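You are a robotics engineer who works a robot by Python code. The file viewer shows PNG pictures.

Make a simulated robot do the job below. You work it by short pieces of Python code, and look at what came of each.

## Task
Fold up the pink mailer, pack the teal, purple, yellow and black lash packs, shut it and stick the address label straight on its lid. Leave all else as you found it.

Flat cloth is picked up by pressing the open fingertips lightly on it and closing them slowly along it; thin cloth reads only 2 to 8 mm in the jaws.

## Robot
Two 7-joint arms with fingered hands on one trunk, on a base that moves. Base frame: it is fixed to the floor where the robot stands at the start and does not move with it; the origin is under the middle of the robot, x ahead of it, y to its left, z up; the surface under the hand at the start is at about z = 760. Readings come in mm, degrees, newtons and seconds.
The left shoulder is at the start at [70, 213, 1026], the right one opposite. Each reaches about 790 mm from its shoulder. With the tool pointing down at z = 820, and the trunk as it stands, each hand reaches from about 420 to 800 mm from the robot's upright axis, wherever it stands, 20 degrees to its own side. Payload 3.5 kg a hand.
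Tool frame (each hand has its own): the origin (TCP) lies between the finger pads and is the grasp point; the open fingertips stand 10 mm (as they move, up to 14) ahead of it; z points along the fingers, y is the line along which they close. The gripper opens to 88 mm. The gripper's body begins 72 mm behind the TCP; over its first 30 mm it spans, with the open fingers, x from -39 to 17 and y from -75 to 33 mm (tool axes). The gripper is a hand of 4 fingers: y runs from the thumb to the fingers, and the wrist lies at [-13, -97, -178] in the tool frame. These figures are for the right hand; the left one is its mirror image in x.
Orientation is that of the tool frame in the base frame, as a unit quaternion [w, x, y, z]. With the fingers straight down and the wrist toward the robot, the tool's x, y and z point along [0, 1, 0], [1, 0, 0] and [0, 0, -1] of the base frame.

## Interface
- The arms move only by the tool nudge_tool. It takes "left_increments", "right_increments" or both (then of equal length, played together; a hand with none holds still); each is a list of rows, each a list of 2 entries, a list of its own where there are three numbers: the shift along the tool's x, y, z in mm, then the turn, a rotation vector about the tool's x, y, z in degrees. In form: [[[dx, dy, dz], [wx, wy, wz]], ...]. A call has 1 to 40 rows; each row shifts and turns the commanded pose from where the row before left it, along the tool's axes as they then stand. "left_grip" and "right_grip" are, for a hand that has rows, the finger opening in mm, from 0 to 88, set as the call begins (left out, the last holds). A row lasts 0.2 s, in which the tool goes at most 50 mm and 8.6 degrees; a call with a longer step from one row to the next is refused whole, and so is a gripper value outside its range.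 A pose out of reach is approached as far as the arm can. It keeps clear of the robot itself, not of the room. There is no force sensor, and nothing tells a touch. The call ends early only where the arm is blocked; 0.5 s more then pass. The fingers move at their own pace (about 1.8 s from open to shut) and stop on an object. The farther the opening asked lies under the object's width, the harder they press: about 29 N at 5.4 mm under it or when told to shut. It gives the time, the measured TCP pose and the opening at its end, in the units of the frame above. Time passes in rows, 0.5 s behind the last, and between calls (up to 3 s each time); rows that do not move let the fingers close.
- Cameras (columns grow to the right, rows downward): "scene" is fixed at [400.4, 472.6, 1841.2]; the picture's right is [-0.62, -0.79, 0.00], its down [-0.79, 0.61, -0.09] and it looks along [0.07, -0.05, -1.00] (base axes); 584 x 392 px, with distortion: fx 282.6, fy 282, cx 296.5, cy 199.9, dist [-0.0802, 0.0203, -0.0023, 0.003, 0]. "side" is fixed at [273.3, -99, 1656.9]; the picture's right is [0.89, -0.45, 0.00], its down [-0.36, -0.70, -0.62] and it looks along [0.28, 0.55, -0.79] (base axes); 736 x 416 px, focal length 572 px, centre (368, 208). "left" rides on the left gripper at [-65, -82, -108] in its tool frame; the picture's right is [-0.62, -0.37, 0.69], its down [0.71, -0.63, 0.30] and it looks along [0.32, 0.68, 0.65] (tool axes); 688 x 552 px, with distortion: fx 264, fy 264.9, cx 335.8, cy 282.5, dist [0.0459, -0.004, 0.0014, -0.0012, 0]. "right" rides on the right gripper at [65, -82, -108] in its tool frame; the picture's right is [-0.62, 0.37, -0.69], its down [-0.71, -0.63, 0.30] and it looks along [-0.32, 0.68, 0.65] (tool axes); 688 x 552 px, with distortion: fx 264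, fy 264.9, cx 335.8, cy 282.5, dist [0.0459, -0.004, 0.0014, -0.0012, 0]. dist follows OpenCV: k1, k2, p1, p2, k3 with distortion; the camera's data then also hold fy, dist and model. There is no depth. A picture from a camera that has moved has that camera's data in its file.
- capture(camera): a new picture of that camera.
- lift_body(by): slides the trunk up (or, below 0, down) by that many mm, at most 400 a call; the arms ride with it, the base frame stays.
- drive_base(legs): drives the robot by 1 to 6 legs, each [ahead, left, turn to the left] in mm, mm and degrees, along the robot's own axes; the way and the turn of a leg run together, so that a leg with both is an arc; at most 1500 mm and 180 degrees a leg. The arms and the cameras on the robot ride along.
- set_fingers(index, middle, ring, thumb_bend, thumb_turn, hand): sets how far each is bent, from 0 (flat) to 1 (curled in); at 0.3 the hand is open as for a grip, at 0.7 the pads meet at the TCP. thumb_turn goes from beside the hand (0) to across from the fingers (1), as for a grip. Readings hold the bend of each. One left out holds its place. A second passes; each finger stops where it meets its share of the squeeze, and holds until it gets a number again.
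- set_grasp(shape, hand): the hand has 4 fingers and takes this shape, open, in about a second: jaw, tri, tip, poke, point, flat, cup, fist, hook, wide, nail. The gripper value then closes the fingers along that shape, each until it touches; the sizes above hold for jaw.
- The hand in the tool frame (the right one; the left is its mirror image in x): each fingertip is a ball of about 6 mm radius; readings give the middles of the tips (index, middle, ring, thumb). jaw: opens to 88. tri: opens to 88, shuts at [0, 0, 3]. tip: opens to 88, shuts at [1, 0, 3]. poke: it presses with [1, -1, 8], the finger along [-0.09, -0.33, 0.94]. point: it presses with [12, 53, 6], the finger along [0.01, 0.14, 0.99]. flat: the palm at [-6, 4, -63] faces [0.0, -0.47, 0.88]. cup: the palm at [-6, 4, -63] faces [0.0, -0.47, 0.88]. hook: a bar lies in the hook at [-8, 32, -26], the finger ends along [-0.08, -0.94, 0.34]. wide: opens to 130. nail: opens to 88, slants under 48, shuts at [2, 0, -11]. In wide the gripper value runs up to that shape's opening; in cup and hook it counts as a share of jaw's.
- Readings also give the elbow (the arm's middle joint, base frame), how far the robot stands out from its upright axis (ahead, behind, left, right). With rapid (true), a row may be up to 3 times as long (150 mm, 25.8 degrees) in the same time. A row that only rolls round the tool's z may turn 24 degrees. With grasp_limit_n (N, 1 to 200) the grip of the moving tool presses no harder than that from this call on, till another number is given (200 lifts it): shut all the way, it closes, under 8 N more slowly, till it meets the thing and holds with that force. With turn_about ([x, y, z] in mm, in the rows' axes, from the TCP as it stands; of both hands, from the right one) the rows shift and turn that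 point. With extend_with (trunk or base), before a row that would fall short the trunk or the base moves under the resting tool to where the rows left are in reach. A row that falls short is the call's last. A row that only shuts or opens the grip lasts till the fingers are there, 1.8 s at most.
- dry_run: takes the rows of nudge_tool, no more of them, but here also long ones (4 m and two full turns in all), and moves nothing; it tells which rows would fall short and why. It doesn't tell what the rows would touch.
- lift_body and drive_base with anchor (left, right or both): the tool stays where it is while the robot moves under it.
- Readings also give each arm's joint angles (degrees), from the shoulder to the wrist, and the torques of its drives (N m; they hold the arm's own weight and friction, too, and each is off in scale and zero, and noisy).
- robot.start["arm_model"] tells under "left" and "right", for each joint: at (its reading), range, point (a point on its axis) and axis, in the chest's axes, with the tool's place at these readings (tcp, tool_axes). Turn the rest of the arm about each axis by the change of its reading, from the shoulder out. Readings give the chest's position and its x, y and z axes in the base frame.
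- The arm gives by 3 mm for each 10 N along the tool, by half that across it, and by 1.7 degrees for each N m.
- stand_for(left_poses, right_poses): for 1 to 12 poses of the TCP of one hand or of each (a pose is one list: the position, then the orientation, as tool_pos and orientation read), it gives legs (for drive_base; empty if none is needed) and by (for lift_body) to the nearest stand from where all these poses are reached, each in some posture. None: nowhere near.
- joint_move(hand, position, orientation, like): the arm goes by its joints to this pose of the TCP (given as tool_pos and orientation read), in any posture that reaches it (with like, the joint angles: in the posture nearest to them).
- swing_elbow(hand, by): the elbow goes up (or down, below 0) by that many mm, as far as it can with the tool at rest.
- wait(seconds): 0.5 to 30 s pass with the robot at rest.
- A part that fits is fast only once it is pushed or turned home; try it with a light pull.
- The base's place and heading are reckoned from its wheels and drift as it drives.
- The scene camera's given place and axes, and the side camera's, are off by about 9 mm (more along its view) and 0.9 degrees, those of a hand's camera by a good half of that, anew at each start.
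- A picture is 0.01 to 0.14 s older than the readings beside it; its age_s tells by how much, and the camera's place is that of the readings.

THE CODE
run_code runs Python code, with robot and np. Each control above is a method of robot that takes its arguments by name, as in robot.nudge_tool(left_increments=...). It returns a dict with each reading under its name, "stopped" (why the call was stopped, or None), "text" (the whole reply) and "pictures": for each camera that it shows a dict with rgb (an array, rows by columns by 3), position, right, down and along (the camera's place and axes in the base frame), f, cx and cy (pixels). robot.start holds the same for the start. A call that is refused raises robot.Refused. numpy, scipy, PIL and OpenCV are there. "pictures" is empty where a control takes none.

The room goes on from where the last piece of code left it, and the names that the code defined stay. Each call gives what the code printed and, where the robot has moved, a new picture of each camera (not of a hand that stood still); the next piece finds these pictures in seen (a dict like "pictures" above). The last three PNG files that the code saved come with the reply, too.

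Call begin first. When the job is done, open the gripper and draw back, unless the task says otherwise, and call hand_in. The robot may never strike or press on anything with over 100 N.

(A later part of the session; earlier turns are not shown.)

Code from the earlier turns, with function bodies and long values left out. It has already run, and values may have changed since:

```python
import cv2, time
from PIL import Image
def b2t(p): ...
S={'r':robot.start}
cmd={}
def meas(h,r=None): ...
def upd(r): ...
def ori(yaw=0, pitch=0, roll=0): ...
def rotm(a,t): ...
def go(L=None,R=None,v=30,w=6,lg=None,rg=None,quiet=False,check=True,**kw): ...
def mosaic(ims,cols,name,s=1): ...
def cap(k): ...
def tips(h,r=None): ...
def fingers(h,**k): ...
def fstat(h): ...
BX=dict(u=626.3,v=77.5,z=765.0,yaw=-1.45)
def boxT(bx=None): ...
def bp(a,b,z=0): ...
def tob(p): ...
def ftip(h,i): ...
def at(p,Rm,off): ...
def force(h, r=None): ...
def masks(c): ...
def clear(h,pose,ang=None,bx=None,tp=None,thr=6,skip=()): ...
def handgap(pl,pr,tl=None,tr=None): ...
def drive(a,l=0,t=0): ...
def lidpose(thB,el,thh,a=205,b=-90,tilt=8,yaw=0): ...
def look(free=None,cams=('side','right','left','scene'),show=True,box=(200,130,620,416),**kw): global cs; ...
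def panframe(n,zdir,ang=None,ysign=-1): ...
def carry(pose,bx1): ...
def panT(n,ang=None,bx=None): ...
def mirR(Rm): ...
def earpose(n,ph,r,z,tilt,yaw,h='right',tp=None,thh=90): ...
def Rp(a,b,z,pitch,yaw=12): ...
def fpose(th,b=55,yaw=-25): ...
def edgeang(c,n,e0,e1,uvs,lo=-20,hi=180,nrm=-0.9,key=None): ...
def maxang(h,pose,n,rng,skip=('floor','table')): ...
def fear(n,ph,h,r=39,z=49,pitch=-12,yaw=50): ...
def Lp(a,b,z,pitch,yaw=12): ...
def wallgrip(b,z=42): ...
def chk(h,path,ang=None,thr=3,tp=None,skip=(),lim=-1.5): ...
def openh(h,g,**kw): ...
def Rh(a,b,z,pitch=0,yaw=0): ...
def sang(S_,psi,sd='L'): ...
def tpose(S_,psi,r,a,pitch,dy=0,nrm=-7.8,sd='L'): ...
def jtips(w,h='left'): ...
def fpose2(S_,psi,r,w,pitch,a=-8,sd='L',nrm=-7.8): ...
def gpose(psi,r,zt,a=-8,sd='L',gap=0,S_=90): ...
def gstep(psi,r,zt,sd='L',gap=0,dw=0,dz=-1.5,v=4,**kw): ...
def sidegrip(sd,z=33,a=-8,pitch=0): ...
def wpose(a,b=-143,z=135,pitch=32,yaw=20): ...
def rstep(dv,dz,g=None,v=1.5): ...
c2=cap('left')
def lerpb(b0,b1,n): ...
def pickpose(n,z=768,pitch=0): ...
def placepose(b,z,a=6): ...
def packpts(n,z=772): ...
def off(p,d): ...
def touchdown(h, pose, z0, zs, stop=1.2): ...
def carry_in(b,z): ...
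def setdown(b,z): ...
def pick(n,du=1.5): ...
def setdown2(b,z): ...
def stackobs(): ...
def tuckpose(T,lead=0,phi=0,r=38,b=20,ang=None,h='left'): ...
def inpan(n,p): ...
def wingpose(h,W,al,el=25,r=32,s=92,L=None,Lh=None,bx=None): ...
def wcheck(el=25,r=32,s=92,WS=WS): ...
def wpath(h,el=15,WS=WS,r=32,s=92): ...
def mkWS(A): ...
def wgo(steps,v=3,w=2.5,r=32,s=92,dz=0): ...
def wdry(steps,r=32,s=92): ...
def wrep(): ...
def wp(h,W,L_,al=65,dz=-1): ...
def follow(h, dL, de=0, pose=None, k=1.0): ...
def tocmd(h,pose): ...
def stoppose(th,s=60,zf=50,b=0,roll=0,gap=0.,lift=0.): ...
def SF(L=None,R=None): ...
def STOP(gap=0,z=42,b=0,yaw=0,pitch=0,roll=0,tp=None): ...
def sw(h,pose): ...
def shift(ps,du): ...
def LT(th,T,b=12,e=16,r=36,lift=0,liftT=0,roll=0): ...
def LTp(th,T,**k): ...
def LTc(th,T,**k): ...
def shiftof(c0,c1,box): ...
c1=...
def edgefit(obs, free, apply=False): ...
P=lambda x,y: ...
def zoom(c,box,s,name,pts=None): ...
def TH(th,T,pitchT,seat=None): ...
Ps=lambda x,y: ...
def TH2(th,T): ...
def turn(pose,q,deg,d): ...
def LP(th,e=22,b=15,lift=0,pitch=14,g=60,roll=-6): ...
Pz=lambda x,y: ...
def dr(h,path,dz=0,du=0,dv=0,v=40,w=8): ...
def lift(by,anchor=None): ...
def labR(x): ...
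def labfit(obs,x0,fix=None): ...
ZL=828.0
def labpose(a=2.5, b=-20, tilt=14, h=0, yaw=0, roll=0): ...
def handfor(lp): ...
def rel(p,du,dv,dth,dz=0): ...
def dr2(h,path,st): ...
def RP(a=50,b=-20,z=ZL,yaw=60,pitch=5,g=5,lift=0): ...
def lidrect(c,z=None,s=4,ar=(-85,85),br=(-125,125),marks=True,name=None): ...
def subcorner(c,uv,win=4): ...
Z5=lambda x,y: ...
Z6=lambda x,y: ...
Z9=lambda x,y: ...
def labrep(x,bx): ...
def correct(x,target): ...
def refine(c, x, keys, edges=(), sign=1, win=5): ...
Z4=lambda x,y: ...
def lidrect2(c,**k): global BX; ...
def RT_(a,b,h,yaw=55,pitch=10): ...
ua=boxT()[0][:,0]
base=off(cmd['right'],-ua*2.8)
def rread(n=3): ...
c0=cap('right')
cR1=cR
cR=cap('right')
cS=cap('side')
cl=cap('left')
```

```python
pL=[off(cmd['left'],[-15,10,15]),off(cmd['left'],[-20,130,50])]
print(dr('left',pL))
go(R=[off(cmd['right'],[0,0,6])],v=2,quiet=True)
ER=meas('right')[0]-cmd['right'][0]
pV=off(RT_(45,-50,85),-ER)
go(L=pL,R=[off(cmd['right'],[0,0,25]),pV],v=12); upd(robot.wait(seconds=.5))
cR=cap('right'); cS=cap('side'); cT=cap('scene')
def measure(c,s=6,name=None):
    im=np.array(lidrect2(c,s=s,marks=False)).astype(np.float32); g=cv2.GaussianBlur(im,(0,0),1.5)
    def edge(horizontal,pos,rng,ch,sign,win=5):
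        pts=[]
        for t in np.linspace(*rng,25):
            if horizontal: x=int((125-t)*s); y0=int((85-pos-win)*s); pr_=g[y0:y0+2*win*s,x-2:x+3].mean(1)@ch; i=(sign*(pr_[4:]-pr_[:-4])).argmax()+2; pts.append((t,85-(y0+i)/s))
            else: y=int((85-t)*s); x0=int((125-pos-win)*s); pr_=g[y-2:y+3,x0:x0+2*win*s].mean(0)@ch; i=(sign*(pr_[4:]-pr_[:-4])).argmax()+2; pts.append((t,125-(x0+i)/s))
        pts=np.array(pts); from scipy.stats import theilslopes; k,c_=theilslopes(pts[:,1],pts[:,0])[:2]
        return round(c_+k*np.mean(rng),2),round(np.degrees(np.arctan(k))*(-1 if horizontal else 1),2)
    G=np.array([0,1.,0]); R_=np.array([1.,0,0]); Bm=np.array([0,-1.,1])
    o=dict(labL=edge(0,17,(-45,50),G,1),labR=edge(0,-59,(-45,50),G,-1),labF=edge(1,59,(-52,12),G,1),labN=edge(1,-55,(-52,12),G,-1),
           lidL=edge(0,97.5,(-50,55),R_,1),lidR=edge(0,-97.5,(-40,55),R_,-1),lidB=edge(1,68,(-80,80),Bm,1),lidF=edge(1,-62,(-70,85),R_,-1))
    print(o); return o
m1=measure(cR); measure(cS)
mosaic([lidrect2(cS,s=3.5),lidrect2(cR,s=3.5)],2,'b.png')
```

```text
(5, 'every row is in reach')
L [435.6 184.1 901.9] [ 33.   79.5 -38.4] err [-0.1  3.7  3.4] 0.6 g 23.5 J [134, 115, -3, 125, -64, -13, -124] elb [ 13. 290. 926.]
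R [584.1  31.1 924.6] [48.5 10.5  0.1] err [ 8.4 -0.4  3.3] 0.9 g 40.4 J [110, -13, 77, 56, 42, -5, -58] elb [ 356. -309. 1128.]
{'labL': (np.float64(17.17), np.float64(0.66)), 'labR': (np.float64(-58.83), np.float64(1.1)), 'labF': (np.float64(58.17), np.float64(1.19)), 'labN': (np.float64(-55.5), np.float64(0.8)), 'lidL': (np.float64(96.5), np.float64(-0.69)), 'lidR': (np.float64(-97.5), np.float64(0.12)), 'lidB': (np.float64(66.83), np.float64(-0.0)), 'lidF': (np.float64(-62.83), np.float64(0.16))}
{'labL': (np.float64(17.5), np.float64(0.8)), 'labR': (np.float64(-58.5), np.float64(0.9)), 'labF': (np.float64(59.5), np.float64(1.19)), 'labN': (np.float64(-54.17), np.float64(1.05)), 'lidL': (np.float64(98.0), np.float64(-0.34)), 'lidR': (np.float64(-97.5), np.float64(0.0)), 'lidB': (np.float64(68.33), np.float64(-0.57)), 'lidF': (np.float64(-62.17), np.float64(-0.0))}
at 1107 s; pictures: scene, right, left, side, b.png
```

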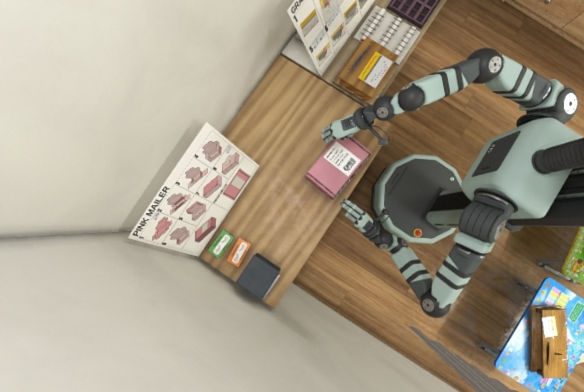

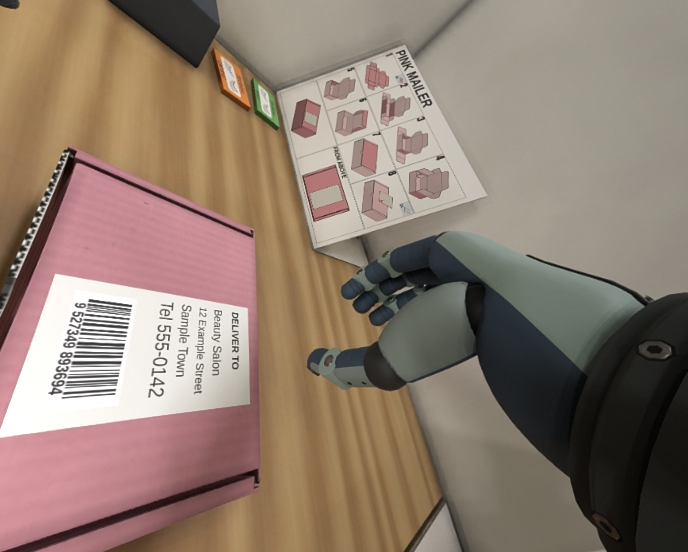

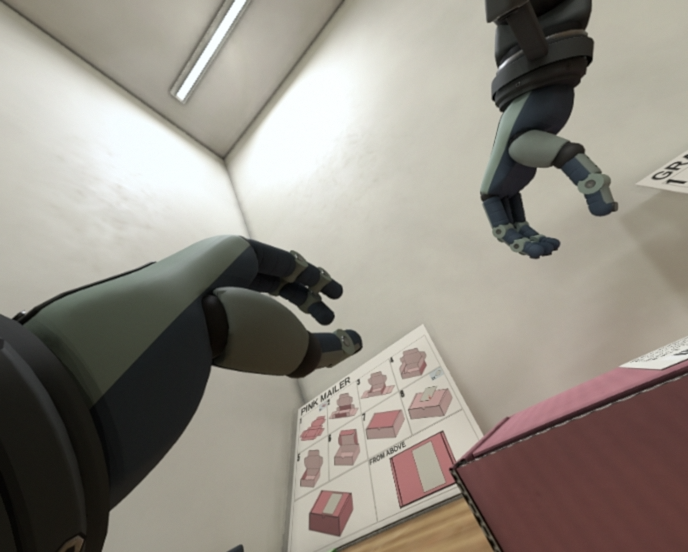

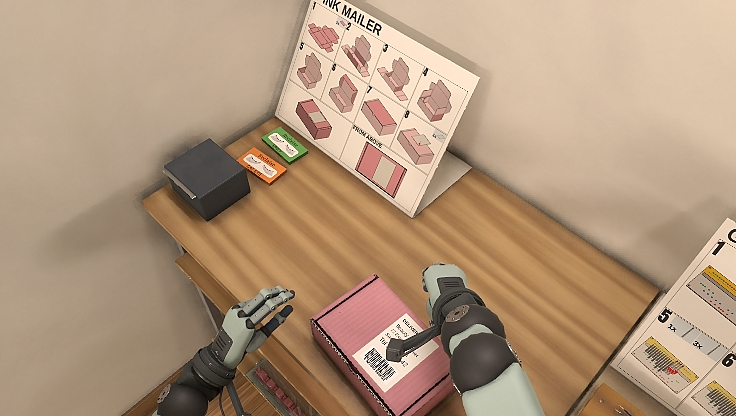

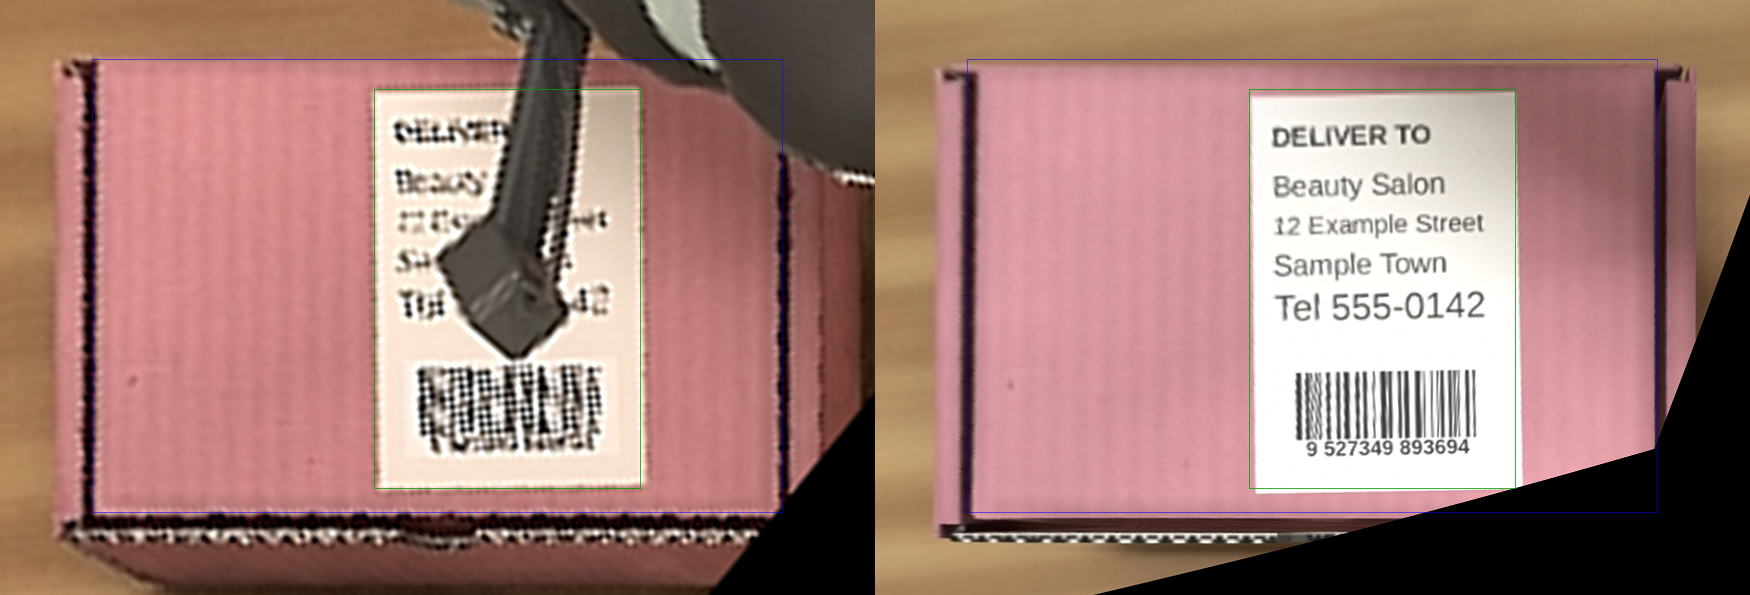

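```python
def RF(a,b,h,yaw=55,pitch=0):
    p=bp(a,b,0); p[2]=ZL+6+h; return at(p,ori(BX['yaw']+yaw,pitch),np.array([0,0,3.]))
ER=meas('right')[0]-cmd['right'][0]
go(R=[off(RF(15,-20,30),-ER),off(RF(15,-20,9),-ER)],v=8,w=2,quiet=True); upd(robot.wait(seconds=.5))
ER=meas('right')[0]-cmd['right'][0]
def rr(n=2):
    o=[]
    for i in range(n):
        upd(robot.wait(seconds=.5)); o.append(np.r_[force('right')[[0,1,3]],meas('right')[0][2]-cmd['right'][0][2],tips('right')[:,2]-ZL-6])
    return np.mean(o,0).round(2)
def descend(pose,hs,dT):
    t0=None
    for h in hs:
        go(R=[off(pose,[0,0,h])],v=1.5,quiet=True); r=rr(); print(' ',h,r)
        if t0 is None: t0=r[0]
        elif t0-r[0]>dT: return h
    return None
pz=off(RF(15,-20,0),-ER)
hc=descend(pz,(5,2.5,1.2,0,-1,-2,-3),1.0); print(hc)
cR=cap('right'); zoom(cR,(200,220,460,480),4,'a.png',pts=list(tips('right')))
```

```text
5 [13.36  2.71 -1.82  2.81  6.11  5.01  7.71  5.14]
  2.5 [13.28  2.85 -1.86  2.36  3.16  2.06  4.76  2.19]
  1.2 [13.26  2.72 -1.88  3.51  3.06  1.95  4.65  1.98]
  0 [13.29  2.72 -1.9   3.51  1.86  0.75  3.45  0.78]
  -1 [13.16  2.67 -1.86  4.06  1.36  0.26  2.96  1.98]
  -2 [12.4   2.42 -1.42  4.86  1.13  0.03  2.74  1.8 ]
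  -3 [11.94  2.78 -1.26  4.76  0.06 -1.04  1.66 -0.27]
-3
at 1122 s; pictures: scene, right, side, a.png
```

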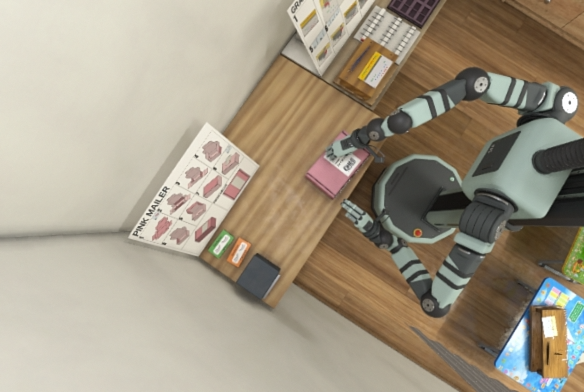

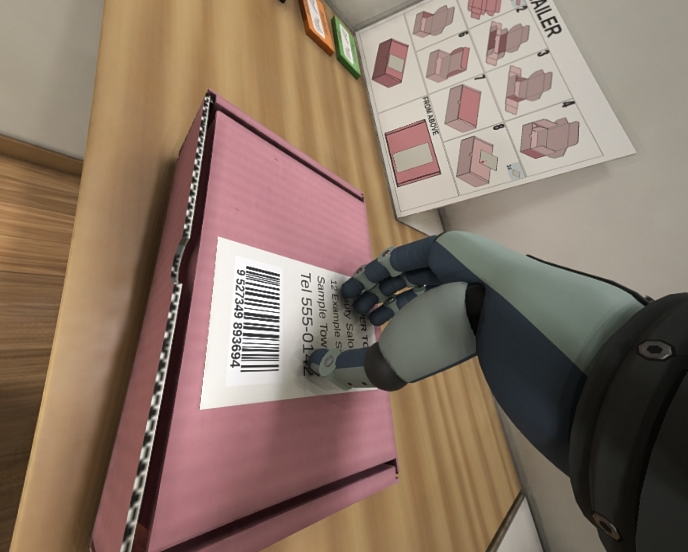

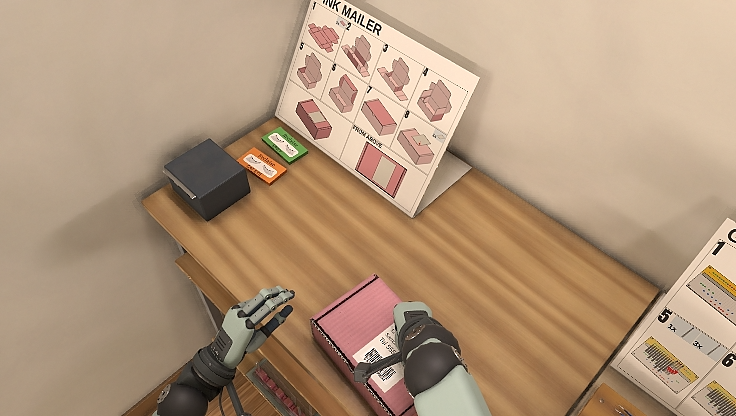

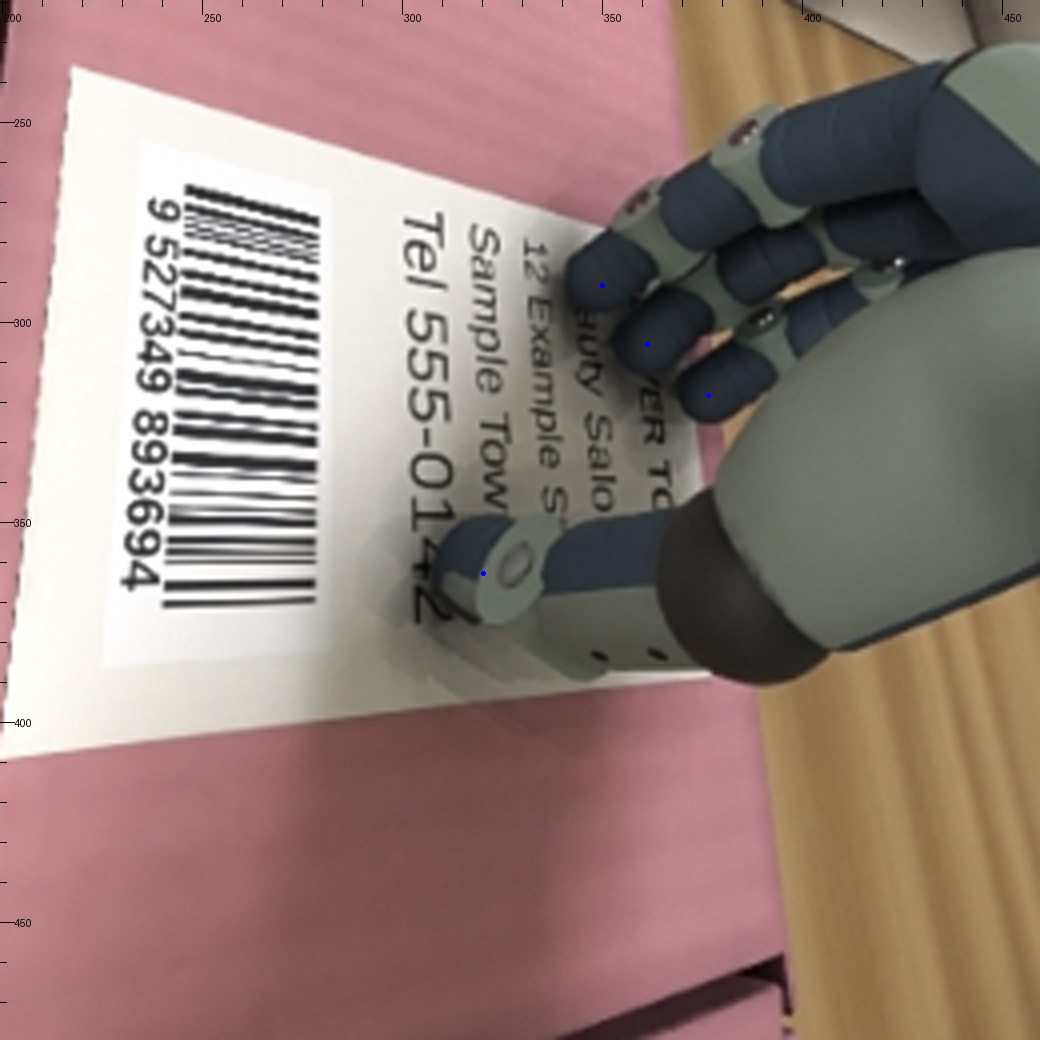

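```python
q=bp(1.3,-20.8,65)-ER; D=rotm(np.array([0,0,1.]),np.radians(-1.2)); p=cmd['right']
go(R=[(q+D@(p[0]-q),D@p[1])],v=1,w=0.3,quiet=True); print(rr(1))
go(R=[off(cmd['right'],[0,0,7])],v=2,quiet=True)
go(R=[off(cmd['right'],[0,0,25]),pV],v=12); upd(robot.wait(seconds=.5))
cR=cap('right'); cS=cap('side')
m2=measure(cR); measure(cS)
mosaic([lidrect2(cS,s=3.5),lidrect2(cR,s=3.5)],2,'b.png')
```

```text
[12.29  1.89 -1.1   4.96  0.36 -0.78  1.88  0.78]
R [582.   30.3 925.3] [48.4 10.5  0.1] err [ 6.2 -1.2  4. ] 1.0 g 40.6 J [111, -13, 77, 57, 42, -5, -57] elb [ 355. -309. 1129.]
{'labL': (np.float64(17.67), np.float64(1.21)), 'labR': (np.float64(-58.0), np.float64(1.29)), 'labF': (np.float64(57.0), np.float64(1.19)), 'labN': (np.float64(-56.67), np.float64(1.02)), 'lidL': (np.float64(96.5), np.float64(0.27)), 'lidR': (np.float64(-96.5), np.float64(0.13)), 'lidB': (np.float64(65.67), np.float64(0.1)), 'lidF': (np.float64(-63.83), np.float64(0.49))}
{'labL': (np.float64(17.17), np.float64(1.21)), 'labR': (np.float64(-58.83), np.float64(1.21)), 'labF': (np.float64(59.33), np.float64(0.63)), 'labN': (np.float64(-54.83), np.float64(1.19)), 'lidL': (np.float64(97.33), np.float64(0.13)), 'lidR': (np.float64(-97.67), np.float64(0.34)), 'lidB': (np.float64(68.33), np.float64(-0.76)), 'lidF': (np.float64(-62.83), np.float64(-0.0))}
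at 1127 s; pictures: scene, right, side, b.png
```

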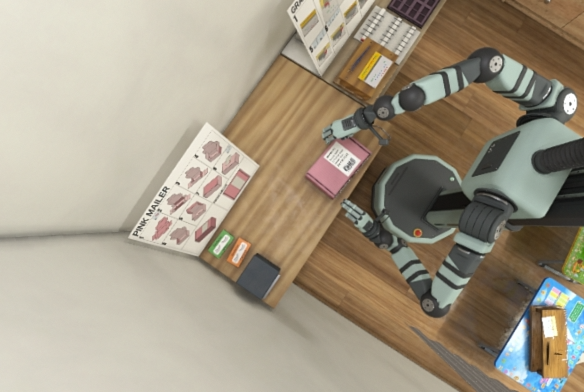

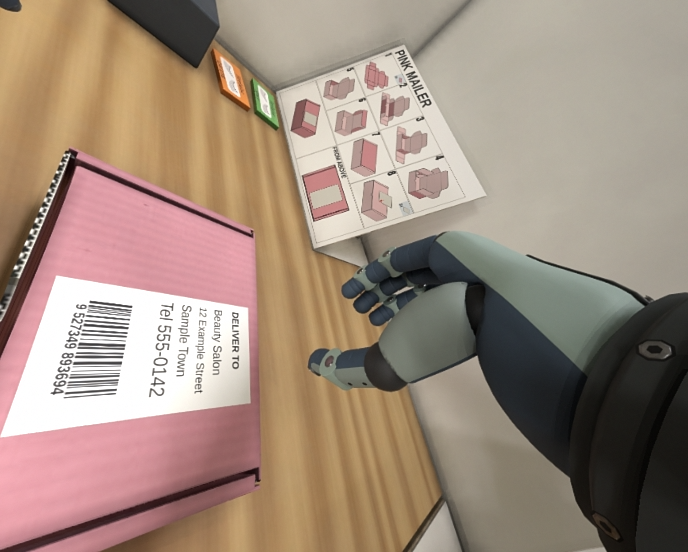

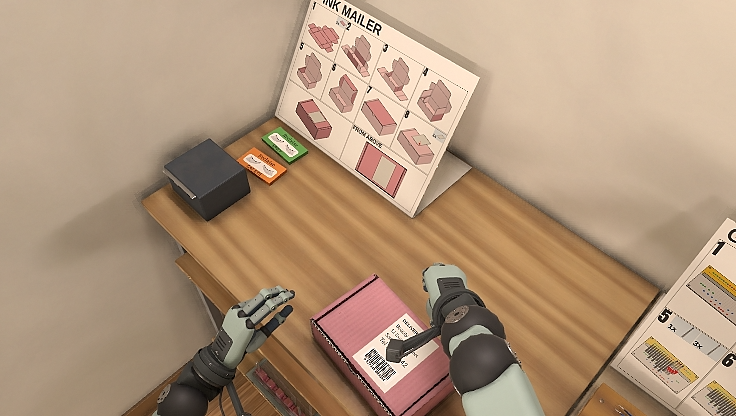

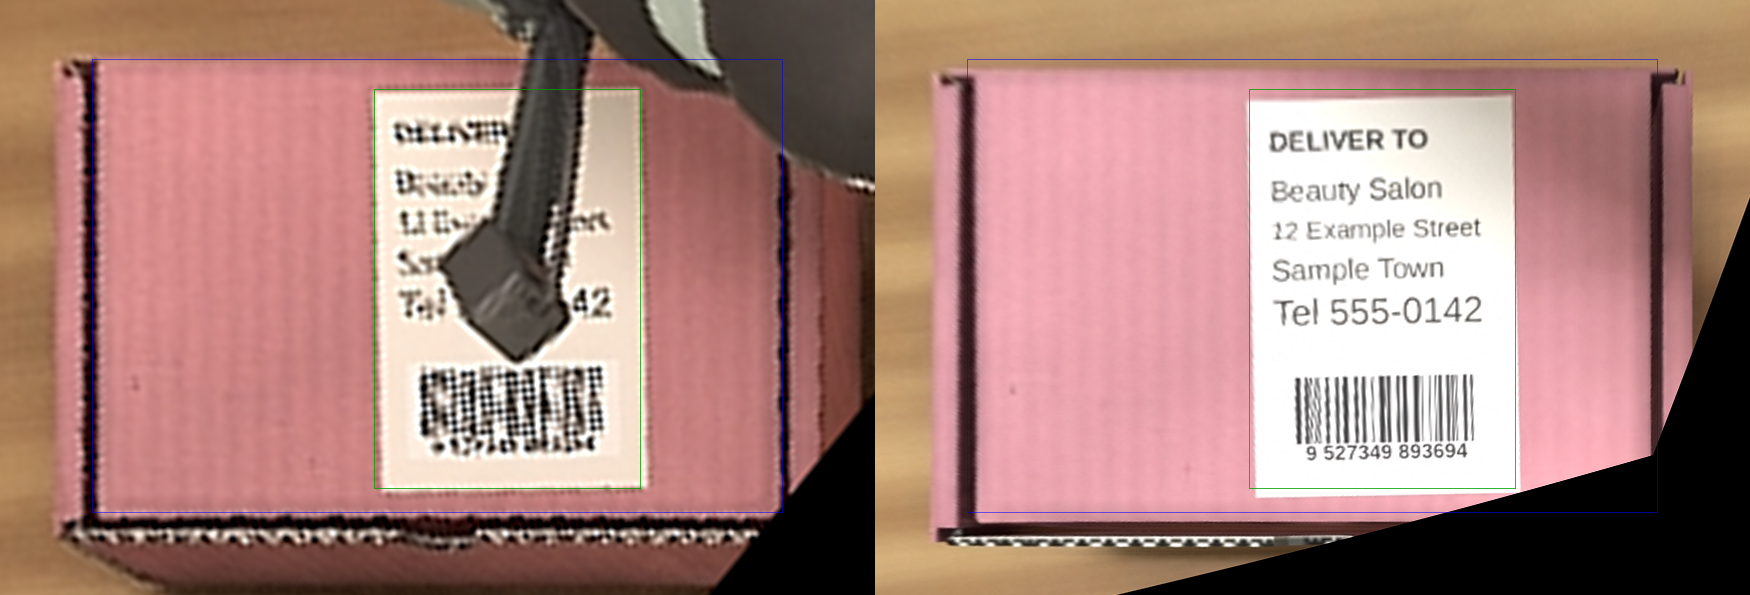

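```python
cS0=cap('side'); cR0=cap('right')
ER=meas('right')[0]-cmd['right'][0]
go(R=[off(RT_(50,-5,30),-ER),off(RT_(50,-5,9),-ER)],v=8,w=2,quiet=True); upd(robot.wait(seconds=.5))
ER=meas('right')[0]-cmd['right'][0]
pz=off(RT_(50,-5,0),-ER)
hc=descend(pz,(4.5,2,0.8,-0.2,-1.2,-2.2,-3.2),0.8); print(hc)
c1=cap('right'); s1=cap('side')
go(R=[off(cmd['right'],ua*6)],v=0.7,quiet=True); print(rr(1),ftip('right',3))
c2=cap('right'); s2=cap('side')
go(R=[off(cmd['right'],[0,0,7])],v=2,quiet=True)
go(R=[off(cmd['right'],[0,0,25]),pV],v=12); upd(robot.wait(seconds=.5))
cR=cap('right'); cS=cap('side')
print('box corner shift in side cam',shiftof(cS0,cS,(300,308,325,335)),shiftof(cS0,cS,(362,266,390,290)),'label corner',shiftof(cS0,cS,(346,345,366,367)))
m3=measure(cR); measure(cS)
mosaic([lidrect2(cS,s=3.5),lidrect2(cR,s=3.5)],2,'b.png'); mosaic([Image.fromarray(c1['rgb']),Image.fromarray(c2['rgb'])],2,'a.png')
```

```text
12 rows; right hand would fall short: row 8, 9 (row 8: joint 2 at its end (1 is at the shoulder); short by 6.0 mm and 0.0 degrees; no clear posture reaches the last pose from here; it does with the base 100.0 mm ahead and 0.0 to the left; it does with the tool turned by [14.0, -6.0, 0.0] degrees about the base axes; with extend_with the robot looks for a place from which the rows are in reach)
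right fingertips at the last pose, as now bent (base frame): [[549.0, 279.0, 851.0], [562.0, 273.0, 851.0], [575.0, 267.0, 854.0], [533.0, 229.0, 843.0]]
Traceback (most recent call last):
  File "code203", line 3, in <module>
    go(R=[off(RT_(50,-5,30),-ER),off(RT_(50,-5,9),-ER)],v=8,w=2,quiet=True); upd(robot.wait(seconds=.5))
    ~~^^^^^^^^^^^^^^^^^^^^^^^^^^^^^^^^^^^^^^^^^^^^^^^^^^^^^^^^^^^^^^^^^^^^^
  File "code6", line 8, in go
    print(len(idx),'rows;',d['text'][:600]); raise RuntimeError('dry run short')
                                             ^^^^^^^^^^^^^^^^^^^^^^^^^^^^^^^^^^^
RuntimeError: dry run short
at 1127 s; pictures: scene, side
```

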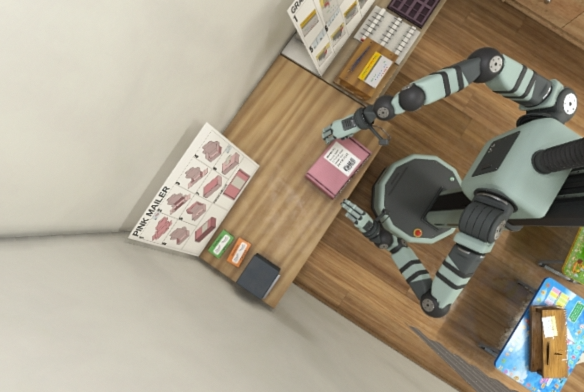

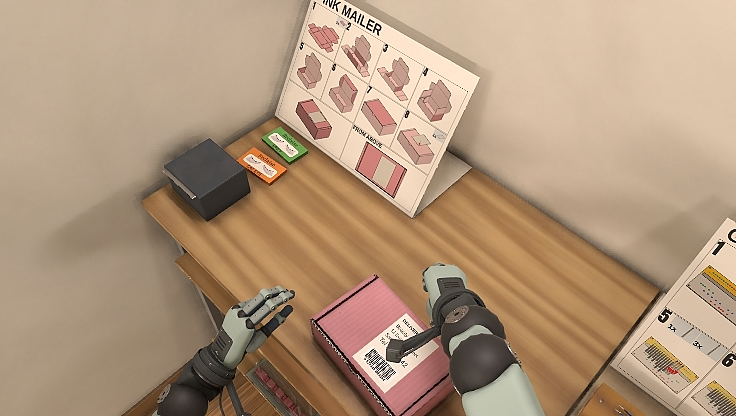

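```python
go(R=[off(RT_(46,-24,30),-ER),off(RT_(46,-24,9),-ER)],v=8,w=2,quiet=True); upd(robot.wait(seconds=.5))
ER=meas('right')[0]-cmd['right'][0]
pz=off(RT_(46,-24,0),-ER)
print(dr('right',[off(pz,[0,0,-3]),off(pz,ua*6+[0,0,-3])],v=3))
hc=descend(pz,(4.5,2,0.8,-0.2,-1.2,-2.2,-3.2),0.8); print(hc)
c1=cap('right'); s1=cap('side')
go(R=[off(cmd['right'],ua*6)],v=0.7,quiet=True); print(rr(1),ftip('right',3))
c2=cap('right'); s2=cap('side')
go(R=[off(cmd['right'],[0,0,7])],v=2,quiet=True)
go(R=[off(cmd['right'],[0,0,25]),pV],v=12); upd(robot.wait(seconds=.5))
cR=cap('right'); cS=cap('side')
print('box corner shift in side cam',shiftof(cS0,cS,(300,308,325,335)),shiftof(cS0,cS,(362,266,390,290)),'label corner',shiftof(cS0,cS,(346,345,366,367)))
m3=measure(cR); measure(cS)
mosaic([lidrect2(cS,s=3.5),lidrect2(cR,s=3.5)],2,'b.png'); mosaic([Image.fromarray(c1['rgb']),Image.fromarray(c2['rgb'])],2,'a.png')
```

```text
(6, 'every row is in reach')
  4.5 [13.98  1.96 -1.84  4.07 14.37 13.37 16.13  5.61]
  2 [13.96  2.12 -1.82  3.92 11.72 10.72 13.48  2.96]
  0.8 [13.93  2.19 -1.78  3.87 10.46  9.44 12.17  1.72]
  -0.2 [14.01  2.13 -1.86  4.67 10.26  9.24 11.97  1.52]
  -1.2 [13.1   1.67 -1.74  5.62 10.21  9.19 11.92  1.17]
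-1.2
[12.18  1.47 -1.86  5.27  9.71  8.7  11.45 -0.68] [ -1.2 -26.8   3.4]
R [584.3  31.  923.4] [48.5 10.5  0.2] err [ 8.6 -0.5  2.1] 0.9 g 40.5 J [111, -13, 76, 56, 42, -6, -58] elb [ 353. -307. 1128.]
box corner shift in side cam [-0.01  0.02] [-0.01  0.  ] label corner [0.03 0.01]
{'labL': (np.float64(16.67), np.float64(1.21)), 'labR': (np.float64(-59.0), np.float64(1.08)), 'labF': (np.float64(57.33), np.float64(1.05)), 'labN': (np.float64(-56.33), np.float64(0.9)), 'lidL': (np.float64(95.83), np.float64(0.17)), 'lidR': (np.float64(-97.5), np.float64(0.0)), 'lidB': (np.float64(66.17), np.float64(-0.0)), 'lidF': (np.float64(-63.5), np.float64(0.74))}
{'labL': (np.float64(17.17), np.float64(1.21)), 'labR': (np.float64(-58.67), np.float64(1.14)), 'labF': (np.float64(59.17), np.float64(0.51)), 'labN': (np.float64(-54.67), np.float64(1.1)), 'lidL': (np.float64(97.33), np.float64(0.14)), 'lidR': (np.float64(-97.67), np.float64(0.14)), 'lidB': (np.float64(68.33), np.float64(-0.22)), 'lidF': (np.float64(-62.83), np.float64(-0.0))}
at 1145 s; pictures: scene, side, b.png, a.png
```

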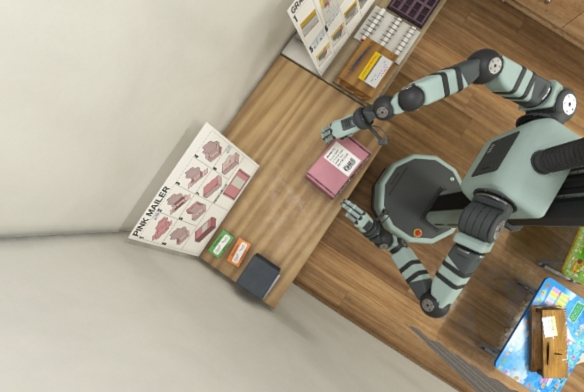

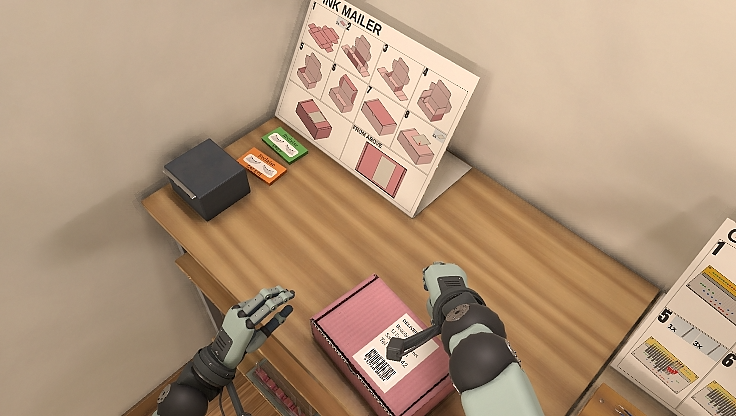

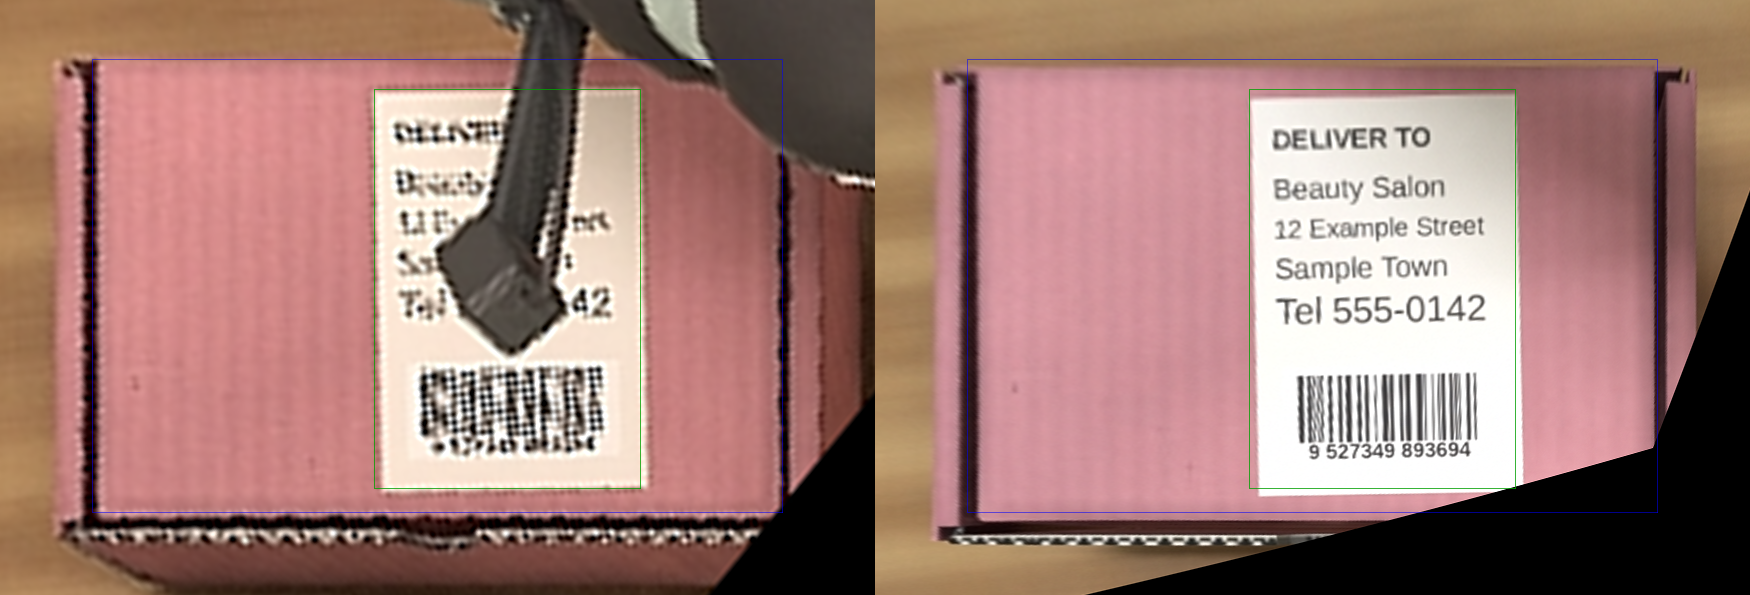

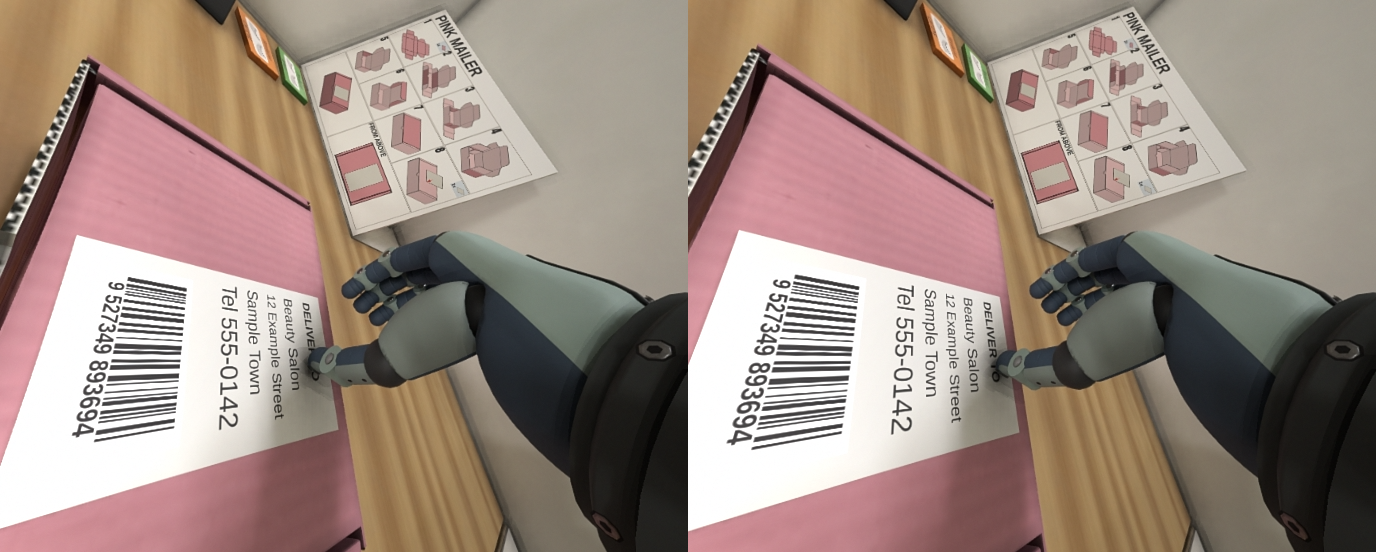

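```python
ER=meas('right')[0]-cmd['right'][0]
go(R=[off(RT_(49,-24,30),-ER),off(RT_(49,-24,9),-ER)],v=8,w=2,quiet=True); upd(robot.wait(seconds=.5))
ER=meas('right')[0]-cmd['right'][0]
pz=off(RT_(49,-24,0),-ER); print(tob(tips('right')[3]).round(1))
l0=cap('left'); t0=None
for h in (4,0,-1.5,-3,-4.5,-6,-7.5):
    go(R=[off(pz,[0,0,h])],v=1.5,quiet=True); r=rr(); l1=cap('left'); t0=r[0] if t0 is None else t0
    sh=shiftof(l0,l1,(612,345,660,378))
    print(h,'N~',round((t0-r[0])/0.52,1),r,ftip('right',3),'lid front shift px',sh)
    if (t0-r[0])/0.52>8 or (sh is not None and sh[1]>3): break
upd(robot.wait(seconds=1))
mosaic([zoom(l0,(440,300,688,500),3,None),zoom(l1,(440,300,688,500),3,None)],2,'a.png')
```

```text
[ 47.9 -25.3  82.9]
4 N~ 0.0 [14.06  2.27 -1.83  4.82 13.27 12.27 15.02  3.66] [ -1.5 -25.6   2.4] lid front shift px [0.55 0.14]
0 N~ 2.6 [12.7   1.33 -1.25  5.92 10.31  9.29 12.03  0.75] [ -0.6 -26.    2.4] lid front shift px [1.27 0.44]
-1.5 N~ 5.1 [11.42  0.7  -0.82  7.02  9.94  8.93 11.68  0.87] [ -0.2 -25.9   2.7] lid front shift px [0.7  0.66]
-3 N~ 6.4 [10.74  1.02 -0.58  8.52  9.91  8.89 11.63  0.88] [ -0.2 -26.3   1.8] lid front shift px [0.69 0.67]
-4.5 N~ 9.2 [ 9.25  1.11 -0.15  9.52  9.47  8.47 11.22 -0.2 ] [ -0.4 -26.2   1.6] lid front shift px [0.5  2.93]
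at 1158 s; pictures: scene, right, side, a.png
```

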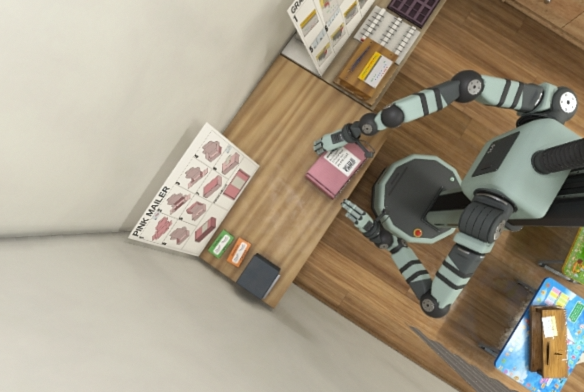

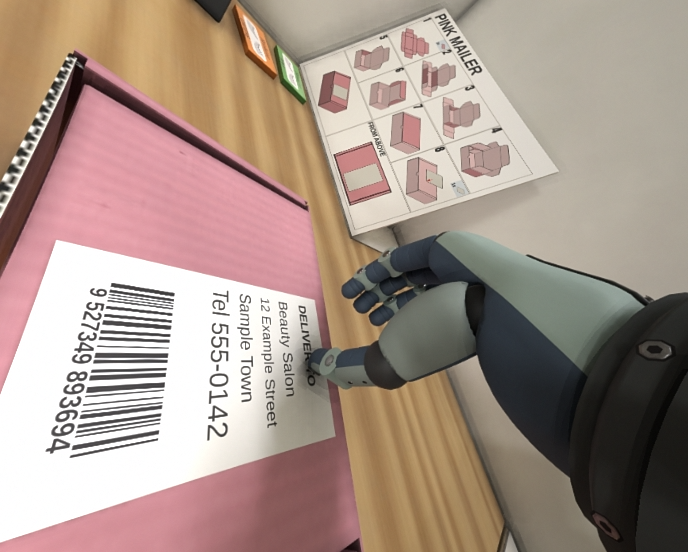

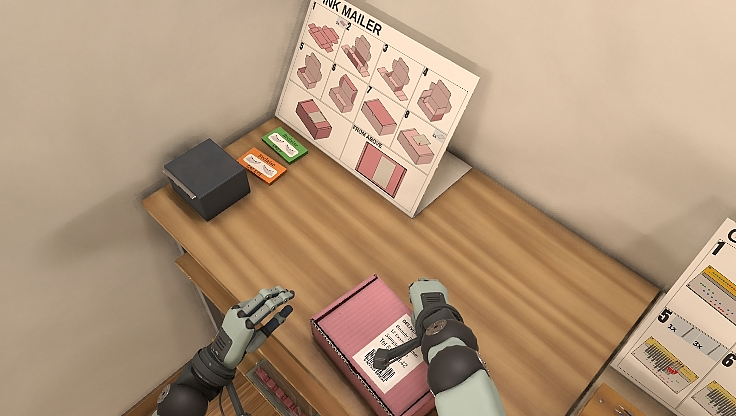

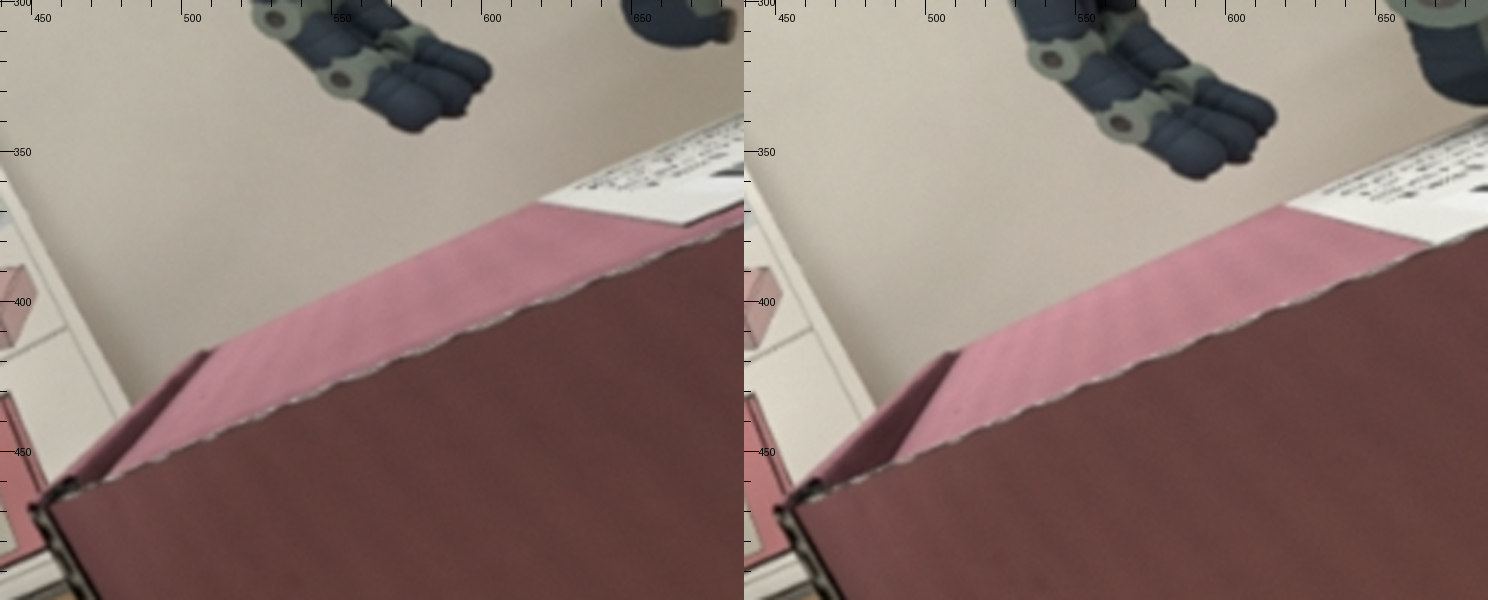

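```python
go(R=[off(pz,[0,0,8])],v=2,quiet=True); upd(robot.wait(seconds=.5)); l2=cap('left')
def presslab(a,b,N=7,h0=5,lo=-12):
    ER=meas('right')[0]-cmd['right'][0]
    go(R=[off(RT_(a,b,9),-ER)],v=8,quiet=True); upd(robot.wait(seconds=.5)); ER=meas('right')[0]-cmd['right'][0]
    pz=off(RT_(a,b,0),-ER); t0=None; arm=(np.linalg.norm(pz[0][:2]-b2t(S['r']['chest position'])[:2]-[70,-213])*0.85)/1000
    for h in np.arange(h0,lo,-1.5):
        go(R=[off(pz,[0,0,h])],v=1.5,quiet=True); r=rr(1); t0=r[0] if t0 is None else t0; n=(t0-r[0])/arm
        print('  ',h,'N~',round(n,1),'err',r[3],'thumb h',r[7])
        if n>N: break
    upd(robot.wait(seconds=1)); l=cap('left')
    go(R=[off(pz,[0,0,9])],v=2,quiet=True); upd(robot.wait(seconds=.5)); return l
l3=presslab(2,-21,h0=2.5); l4=presslab(-38,-21,N=5,h0=0); l5=cap('left')
mosaic([zoom(l,(440,300,688,500),3,None) for l in (l2,l3,l4,l5)],2,'a.png')
```

```text
2.5 N~ 0.0 err 3.88 thumb h -0.73
   1.0 N~ 0.1 err 4.08 thumb h -2.03
   -0.5 N~ 0.5 err 4.58 thumb h -2.92
   -2.0 N~ 2.3 err 5.78 thumb h -2.93
   -3.5 N~ 4.3 err 6.38 thumb h -3.55
   -5.0 N~ 7.0 err 9.98 thumb h -0.89
   0.0 N~ 0.0 err 4.19 thumb h -1.1
   -1.5 N~ 0.9 err 4.59 thumb h -2.2
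   -3.0 N~ 1.6 err 4.69 thumb h -3.55
   -4.5 N~ 3.3 err 5.99 thumb h -3.42
   -6.0 N~ 6.7 err 7.59 thumb h -4.07
at 1184 s; pictures: scene, right, side, a.png
```

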